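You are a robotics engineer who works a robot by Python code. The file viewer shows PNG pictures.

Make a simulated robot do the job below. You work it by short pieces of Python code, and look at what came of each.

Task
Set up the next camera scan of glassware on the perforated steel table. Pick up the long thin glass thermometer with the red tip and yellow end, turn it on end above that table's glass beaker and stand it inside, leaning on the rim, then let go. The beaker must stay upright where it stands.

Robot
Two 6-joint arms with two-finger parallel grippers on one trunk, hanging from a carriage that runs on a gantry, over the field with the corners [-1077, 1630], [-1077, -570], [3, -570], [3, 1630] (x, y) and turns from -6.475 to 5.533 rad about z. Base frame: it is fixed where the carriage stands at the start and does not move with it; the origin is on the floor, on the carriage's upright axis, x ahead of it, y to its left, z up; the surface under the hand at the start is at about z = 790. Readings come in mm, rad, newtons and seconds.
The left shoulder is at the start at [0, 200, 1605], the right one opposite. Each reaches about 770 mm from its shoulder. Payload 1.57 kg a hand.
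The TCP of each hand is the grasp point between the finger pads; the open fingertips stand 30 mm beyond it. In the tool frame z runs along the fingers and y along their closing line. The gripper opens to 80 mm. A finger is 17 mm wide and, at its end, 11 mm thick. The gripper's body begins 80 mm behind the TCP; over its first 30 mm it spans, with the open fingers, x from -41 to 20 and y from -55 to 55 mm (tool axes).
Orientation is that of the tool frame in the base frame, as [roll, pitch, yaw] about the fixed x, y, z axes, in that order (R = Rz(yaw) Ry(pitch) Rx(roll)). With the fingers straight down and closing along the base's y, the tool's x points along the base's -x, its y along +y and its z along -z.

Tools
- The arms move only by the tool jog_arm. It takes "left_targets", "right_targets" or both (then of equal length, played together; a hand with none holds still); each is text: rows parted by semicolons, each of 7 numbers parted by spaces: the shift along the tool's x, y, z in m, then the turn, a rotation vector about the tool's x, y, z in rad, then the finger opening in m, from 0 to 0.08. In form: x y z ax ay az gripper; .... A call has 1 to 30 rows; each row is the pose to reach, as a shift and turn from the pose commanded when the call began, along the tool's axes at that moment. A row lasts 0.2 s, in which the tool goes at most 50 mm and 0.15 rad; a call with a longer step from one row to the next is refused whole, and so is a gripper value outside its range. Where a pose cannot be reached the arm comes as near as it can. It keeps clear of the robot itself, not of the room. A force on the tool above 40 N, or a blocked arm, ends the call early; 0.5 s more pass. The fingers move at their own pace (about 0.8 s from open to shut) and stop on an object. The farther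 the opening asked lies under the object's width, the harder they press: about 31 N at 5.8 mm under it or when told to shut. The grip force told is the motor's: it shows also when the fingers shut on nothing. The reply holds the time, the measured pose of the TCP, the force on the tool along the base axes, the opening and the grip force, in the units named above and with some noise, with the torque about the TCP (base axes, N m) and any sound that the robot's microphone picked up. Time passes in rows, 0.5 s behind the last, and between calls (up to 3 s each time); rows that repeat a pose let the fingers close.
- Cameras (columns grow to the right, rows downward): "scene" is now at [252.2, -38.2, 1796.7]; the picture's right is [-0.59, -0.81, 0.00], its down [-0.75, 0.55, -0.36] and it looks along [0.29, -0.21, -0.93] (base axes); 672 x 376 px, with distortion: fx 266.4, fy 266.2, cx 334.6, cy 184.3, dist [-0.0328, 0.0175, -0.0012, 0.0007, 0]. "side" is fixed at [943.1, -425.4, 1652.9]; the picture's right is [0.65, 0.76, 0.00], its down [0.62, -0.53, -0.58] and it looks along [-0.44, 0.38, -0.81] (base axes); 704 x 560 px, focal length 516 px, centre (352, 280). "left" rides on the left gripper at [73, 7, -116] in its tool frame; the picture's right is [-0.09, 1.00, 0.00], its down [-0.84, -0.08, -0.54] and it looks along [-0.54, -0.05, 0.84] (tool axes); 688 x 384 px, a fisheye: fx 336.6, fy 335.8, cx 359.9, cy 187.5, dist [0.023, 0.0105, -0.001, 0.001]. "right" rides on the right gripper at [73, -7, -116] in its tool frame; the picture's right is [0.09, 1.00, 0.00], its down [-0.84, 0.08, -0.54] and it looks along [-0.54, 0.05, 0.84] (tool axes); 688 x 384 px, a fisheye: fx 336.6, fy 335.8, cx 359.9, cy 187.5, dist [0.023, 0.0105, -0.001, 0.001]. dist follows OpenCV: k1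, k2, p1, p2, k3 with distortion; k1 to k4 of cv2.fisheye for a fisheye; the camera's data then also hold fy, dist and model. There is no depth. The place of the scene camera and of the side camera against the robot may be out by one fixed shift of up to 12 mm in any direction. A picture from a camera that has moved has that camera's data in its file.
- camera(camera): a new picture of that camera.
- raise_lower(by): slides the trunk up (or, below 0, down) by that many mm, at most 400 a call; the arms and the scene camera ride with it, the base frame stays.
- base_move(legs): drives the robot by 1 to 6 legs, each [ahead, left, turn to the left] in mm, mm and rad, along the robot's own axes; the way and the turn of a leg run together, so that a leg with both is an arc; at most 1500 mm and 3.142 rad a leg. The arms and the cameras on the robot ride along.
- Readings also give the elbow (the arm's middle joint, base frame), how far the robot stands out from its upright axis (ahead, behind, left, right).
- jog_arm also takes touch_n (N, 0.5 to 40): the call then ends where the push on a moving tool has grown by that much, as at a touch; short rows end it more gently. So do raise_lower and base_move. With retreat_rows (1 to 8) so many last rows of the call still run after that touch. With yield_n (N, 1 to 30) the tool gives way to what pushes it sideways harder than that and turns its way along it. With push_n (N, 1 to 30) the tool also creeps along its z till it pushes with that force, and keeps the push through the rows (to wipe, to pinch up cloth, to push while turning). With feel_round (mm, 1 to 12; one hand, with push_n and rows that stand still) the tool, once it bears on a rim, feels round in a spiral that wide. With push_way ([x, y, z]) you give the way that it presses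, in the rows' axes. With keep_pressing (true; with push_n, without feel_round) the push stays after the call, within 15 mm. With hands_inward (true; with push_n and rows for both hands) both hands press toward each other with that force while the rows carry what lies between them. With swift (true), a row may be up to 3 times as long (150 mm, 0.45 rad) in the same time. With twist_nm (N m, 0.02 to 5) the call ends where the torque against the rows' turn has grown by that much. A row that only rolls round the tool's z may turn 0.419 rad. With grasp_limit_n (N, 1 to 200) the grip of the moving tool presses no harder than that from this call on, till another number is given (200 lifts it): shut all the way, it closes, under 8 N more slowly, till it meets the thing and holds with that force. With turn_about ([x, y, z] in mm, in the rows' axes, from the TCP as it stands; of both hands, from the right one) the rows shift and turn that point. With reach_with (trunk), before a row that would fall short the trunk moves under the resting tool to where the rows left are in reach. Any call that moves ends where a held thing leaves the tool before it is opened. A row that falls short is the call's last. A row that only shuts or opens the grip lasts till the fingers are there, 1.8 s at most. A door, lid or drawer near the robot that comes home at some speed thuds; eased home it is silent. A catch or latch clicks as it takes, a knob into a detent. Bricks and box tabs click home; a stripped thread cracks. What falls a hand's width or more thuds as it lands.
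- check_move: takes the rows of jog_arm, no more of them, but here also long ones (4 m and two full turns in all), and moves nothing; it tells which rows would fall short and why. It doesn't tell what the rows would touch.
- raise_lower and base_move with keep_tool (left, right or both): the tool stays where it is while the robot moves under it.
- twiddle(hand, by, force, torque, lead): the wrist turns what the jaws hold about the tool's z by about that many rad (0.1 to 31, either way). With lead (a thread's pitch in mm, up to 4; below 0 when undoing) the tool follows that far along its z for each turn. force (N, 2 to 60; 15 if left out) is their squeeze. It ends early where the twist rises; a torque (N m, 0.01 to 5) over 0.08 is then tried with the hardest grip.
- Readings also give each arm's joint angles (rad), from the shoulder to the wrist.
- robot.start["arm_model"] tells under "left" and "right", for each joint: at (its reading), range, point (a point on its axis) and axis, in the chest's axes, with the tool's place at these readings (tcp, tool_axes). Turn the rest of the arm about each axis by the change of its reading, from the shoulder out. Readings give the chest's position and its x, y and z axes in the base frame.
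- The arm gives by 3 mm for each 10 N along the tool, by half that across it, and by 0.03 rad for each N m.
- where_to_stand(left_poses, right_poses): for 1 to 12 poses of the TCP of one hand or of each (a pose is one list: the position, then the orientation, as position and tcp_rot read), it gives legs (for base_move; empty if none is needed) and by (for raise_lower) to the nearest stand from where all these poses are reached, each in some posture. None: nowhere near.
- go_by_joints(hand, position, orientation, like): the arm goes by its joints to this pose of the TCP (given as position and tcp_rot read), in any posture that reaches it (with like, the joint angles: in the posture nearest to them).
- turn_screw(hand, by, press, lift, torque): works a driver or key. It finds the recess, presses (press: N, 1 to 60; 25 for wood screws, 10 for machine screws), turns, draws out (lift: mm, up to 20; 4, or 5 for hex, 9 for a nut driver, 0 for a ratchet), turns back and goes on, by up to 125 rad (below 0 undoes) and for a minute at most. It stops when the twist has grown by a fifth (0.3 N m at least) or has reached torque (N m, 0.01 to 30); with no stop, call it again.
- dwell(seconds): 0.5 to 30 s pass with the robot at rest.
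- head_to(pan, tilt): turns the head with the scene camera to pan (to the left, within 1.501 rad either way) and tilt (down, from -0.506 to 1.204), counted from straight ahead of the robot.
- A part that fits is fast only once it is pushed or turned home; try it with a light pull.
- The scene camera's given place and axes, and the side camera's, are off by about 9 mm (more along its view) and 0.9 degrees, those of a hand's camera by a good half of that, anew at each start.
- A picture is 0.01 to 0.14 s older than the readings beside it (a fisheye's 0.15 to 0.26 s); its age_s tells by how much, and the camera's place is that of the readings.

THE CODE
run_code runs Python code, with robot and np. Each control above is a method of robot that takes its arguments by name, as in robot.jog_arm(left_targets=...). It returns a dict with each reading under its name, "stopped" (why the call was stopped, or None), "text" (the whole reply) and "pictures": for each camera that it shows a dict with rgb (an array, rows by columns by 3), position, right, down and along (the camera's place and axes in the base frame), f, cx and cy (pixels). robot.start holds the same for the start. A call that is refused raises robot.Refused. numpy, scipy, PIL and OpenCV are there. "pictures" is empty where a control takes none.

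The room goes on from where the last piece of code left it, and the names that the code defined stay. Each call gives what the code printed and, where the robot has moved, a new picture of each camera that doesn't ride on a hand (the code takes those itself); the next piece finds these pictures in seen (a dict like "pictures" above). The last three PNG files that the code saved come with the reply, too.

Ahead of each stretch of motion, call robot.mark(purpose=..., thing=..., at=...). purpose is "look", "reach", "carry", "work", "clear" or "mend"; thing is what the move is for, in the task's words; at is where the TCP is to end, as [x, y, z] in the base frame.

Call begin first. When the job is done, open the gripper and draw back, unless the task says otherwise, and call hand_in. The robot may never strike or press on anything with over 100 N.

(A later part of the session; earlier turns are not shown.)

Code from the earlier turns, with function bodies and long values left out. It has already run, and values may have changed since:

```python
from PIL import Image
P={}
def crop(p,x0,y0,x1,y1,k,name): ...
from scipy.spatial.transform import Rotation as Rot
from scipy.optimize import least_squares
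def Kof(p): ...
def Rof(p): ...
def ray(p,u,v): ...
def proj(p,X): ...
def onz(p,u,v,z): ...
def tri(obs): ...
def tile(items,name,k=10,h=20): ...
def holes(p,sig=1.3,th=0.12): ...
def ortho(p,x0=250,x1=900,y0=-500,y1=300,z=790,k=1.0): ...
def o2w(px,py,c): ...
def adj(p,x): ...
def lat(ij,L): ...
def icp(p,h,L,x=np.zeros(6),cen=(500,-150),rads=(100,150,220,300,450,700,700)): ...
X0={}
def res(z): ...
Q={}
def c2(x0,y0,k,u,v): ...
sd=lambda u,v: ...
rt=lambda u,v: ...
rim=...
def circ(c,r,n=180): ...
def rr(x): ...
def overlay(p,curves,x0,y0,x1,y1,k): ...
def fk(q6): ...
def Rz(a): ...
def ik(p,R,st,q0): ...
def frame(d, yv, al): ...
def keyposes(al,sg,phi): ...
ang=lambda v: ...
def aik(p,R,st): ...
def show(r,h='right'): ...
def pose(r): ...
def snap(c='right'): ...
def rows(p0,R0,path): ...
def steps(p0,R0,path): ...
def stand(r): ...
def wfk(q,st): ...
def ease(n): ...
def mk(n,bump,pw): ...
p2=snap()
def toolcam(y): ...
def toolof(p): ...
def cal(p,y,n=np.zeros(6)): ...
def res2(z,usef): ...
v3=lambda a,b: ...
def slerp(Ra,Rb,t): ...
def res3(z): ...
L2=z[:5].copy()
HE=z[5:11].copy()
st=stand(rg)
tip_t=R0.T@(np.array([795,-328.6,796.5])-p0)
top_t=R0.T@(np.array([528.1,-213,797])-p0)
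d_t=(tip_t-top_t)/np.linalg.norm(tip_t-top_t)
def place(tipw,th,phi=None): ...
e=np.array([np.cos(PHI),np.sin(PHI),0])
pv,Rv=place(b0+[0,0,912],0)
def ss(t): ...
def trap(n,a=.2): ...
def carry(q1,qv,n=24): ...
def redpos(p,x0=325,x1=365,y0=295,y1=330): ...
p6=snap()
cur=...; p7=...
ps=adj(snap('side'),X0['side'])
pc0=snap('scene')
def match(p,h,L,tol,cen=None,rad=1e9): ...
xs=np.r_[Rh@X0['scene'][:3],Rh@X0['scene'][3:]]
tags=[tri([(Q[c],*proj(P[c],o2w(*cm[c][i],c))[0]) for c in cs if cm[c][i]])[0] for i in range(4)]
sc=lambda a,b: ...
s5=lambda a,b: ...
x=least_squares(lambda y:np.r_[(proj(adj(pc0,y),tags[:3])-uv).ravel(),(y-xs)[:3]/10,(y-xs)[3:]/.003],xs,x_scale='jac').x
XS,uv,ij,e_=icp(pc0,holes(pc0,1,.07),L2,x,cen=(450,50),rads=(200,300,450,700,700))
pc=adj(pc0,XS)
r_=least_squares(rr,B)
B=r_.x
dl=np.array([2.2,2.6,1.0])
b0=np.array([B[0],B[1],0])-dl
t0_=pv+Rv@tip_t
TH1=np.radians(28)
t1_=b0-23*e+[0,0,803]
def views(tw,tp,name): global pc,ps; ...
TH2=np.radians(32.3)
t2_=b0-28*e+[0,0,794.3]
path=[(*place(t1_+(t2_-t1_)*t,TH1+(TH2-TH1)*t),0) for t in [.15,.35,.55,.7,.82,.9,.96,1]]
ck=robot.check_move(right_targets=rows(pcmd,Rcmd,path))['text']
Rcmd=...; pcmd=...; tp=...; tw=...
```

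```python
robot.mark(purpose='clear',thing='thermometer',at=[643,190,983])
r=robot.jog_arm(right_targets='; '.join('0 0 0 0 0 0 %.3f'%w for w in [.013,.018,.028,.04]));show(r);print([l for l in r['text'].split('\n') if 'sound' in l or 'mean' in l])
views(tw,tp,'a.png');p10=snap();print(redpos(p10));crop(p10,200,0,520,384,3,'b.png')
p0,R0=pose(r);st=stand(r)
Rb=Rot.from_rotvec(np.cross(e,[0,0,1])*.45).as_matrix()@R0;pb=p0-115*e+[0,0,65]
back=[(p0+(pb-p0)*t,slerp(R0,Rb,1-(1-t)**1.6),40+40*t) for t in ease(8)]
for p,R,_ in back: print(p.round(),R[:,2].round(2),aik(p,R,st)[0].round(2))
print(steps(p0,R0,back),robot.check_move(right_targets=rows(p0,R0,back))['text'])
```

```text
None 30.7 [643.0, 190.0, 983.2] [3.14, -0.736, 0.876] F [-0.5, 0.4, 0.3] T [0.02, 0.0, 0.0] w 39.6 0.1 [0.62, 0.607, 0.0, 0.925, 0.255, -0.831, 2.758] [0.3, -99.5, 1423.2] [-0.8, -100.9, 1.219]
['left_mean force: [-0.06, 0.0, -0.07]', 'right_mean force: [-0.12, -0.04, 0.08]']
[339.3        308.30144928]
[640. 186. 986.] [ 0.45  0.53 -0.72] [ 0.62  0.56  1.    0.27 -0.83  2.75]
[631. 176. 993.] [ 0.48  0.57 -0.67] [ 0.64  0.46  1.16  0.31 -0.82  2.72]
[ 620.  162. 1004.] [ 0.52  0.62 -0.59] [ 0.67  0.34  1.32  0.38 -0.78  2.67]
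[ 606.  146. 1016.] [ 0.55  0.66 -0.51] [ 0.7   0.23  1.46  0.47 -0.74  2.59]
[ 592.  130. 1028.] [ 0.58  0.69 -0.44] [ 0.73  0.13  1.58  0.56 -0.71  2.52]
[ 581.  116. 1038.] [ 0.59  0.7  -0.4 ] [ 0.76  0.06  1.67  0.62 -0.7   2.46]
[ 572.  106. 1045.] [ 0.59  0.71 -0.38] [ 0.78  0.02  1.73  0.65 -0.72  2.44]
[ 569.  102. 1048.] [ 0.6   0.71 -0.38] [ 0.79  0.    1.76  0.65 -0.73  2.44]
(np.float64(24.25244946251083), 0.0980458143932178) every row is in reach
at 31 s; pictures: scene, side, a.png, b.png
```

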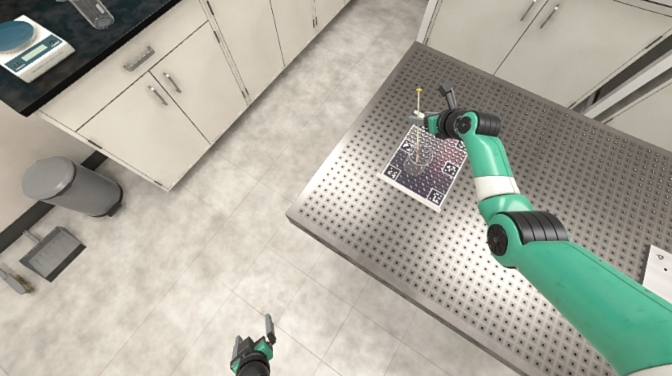

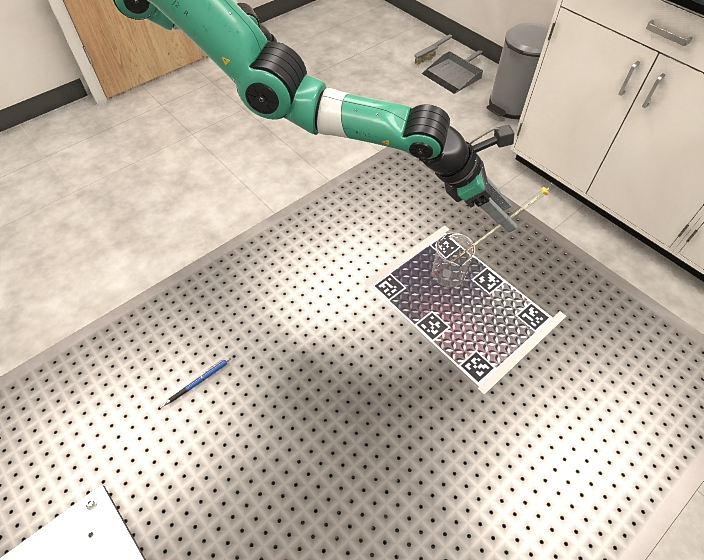

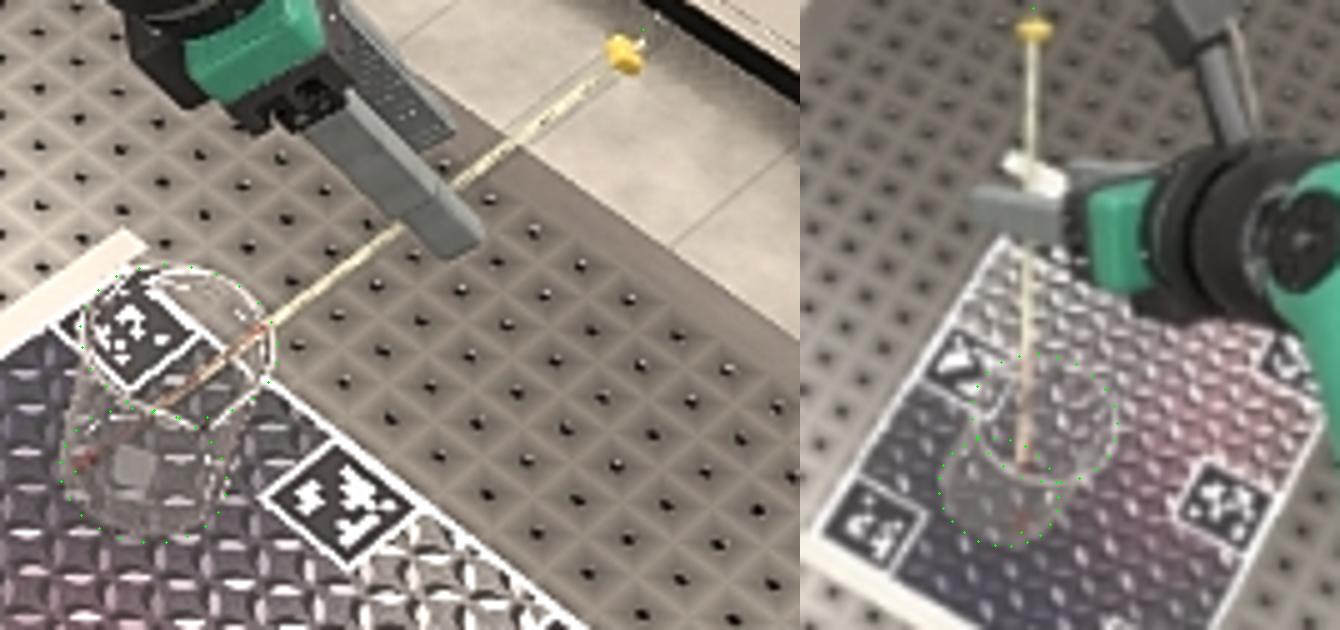

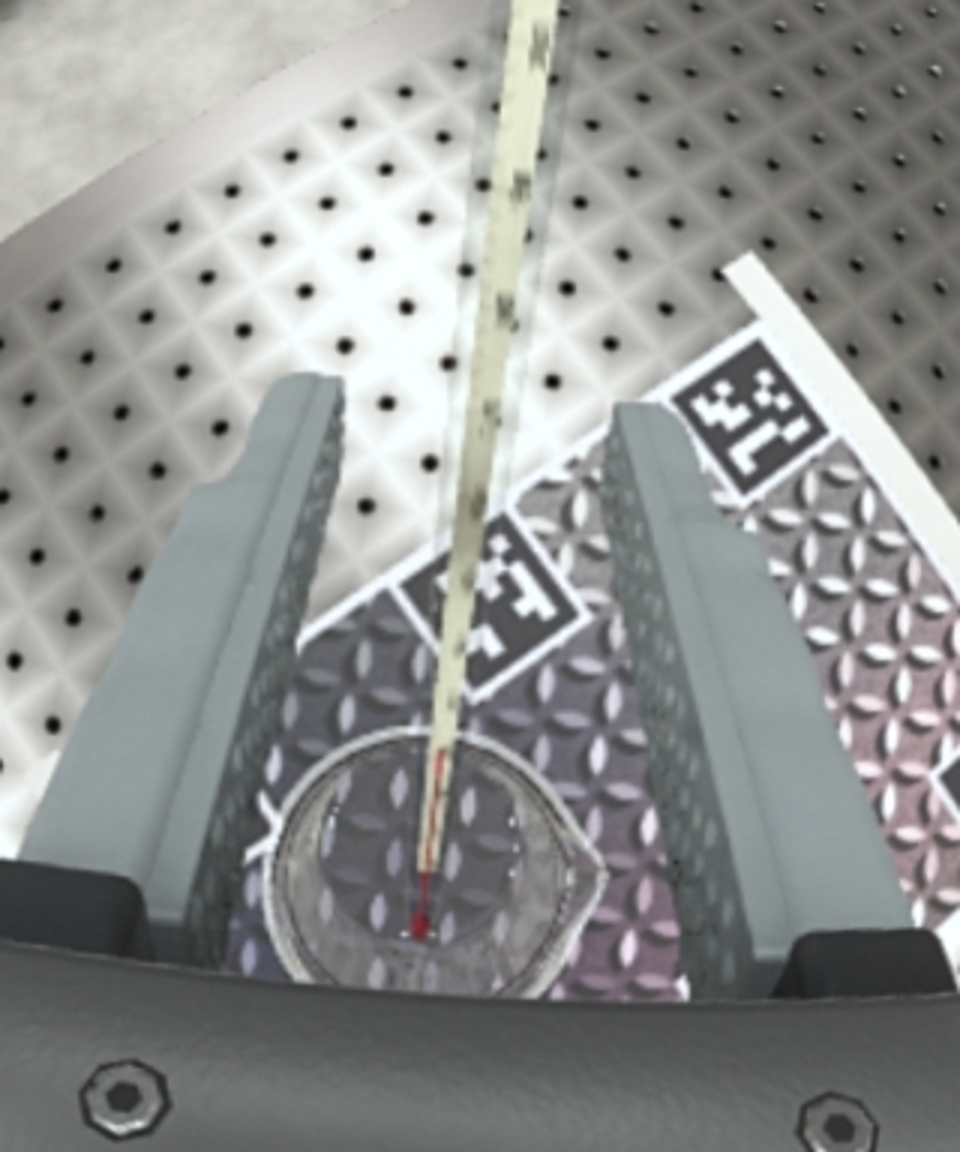

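```python
Rb=Rot.from_rotvec(np.cross(e,[0,0,1])*.35).as_matrix()@R0;pb=p0-140*e+[0,0,65]
back=[(p0+(pb-p0)*t,slerp(R0,Rb,1-(1-t)**1.6),40+40*t) for t in ease(8)]
ck=robot.check_move(right_targets=rows(p0,R0,back))['text'];print(ck)
if ck.startswith('every'):
    robot.mark(purpose='clear',thing='thermometer',at=[float(v) for v in pb.round()])
    r=robot.jog_arm(right_targets=rows(p0,R0,back));show(r)
    views(tw,tp,'a.png');Image.fromarray(snap()['rgb']).save('b.png')
```

```text
every row is in reach
None 33.0 [552.7, 84.0, 1048.2] [-3.135, -1.086, 0.866] F [-0.4, -0.4, 0.4] T [-0.02, 0.02, -0.01] w 78.5 0.0 [0.813, -0.033, 0.0, 1.888, 0.541, -0.895, 2.55] [0.3, -99.6, 1423.2] [-0.8, -100.9, 1.219]
at 33 s; pictures: scene, side, a.png, b.png
```

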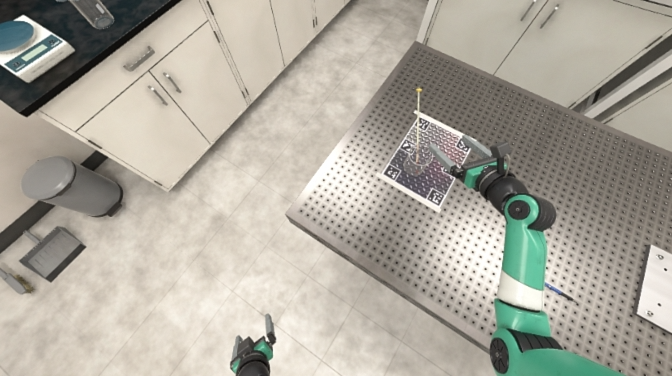

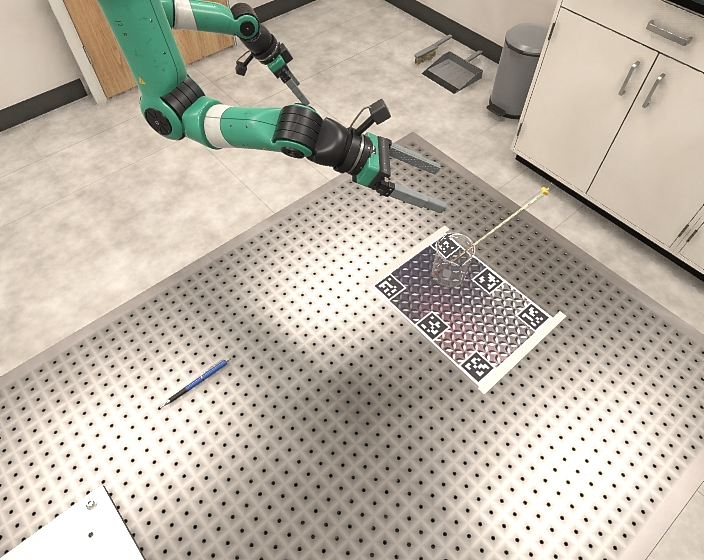

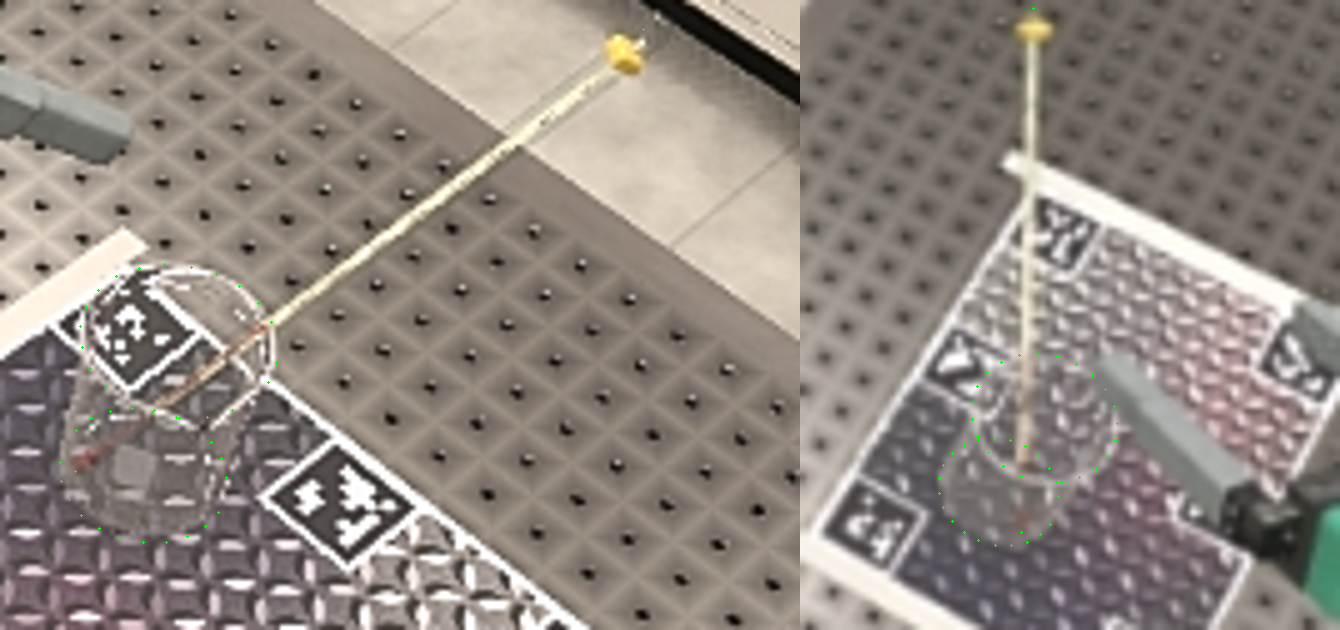

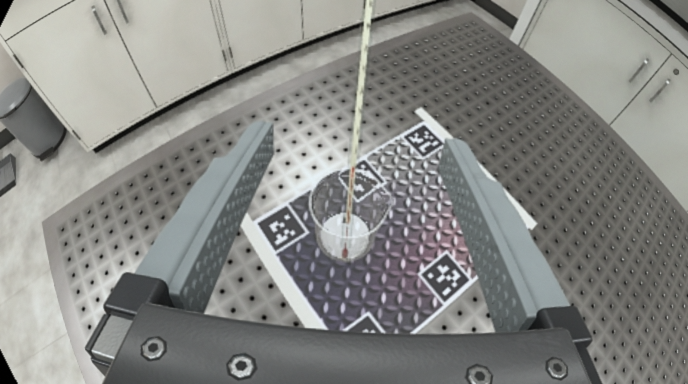

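Request:
hand_in()

```text
Handed in.
```

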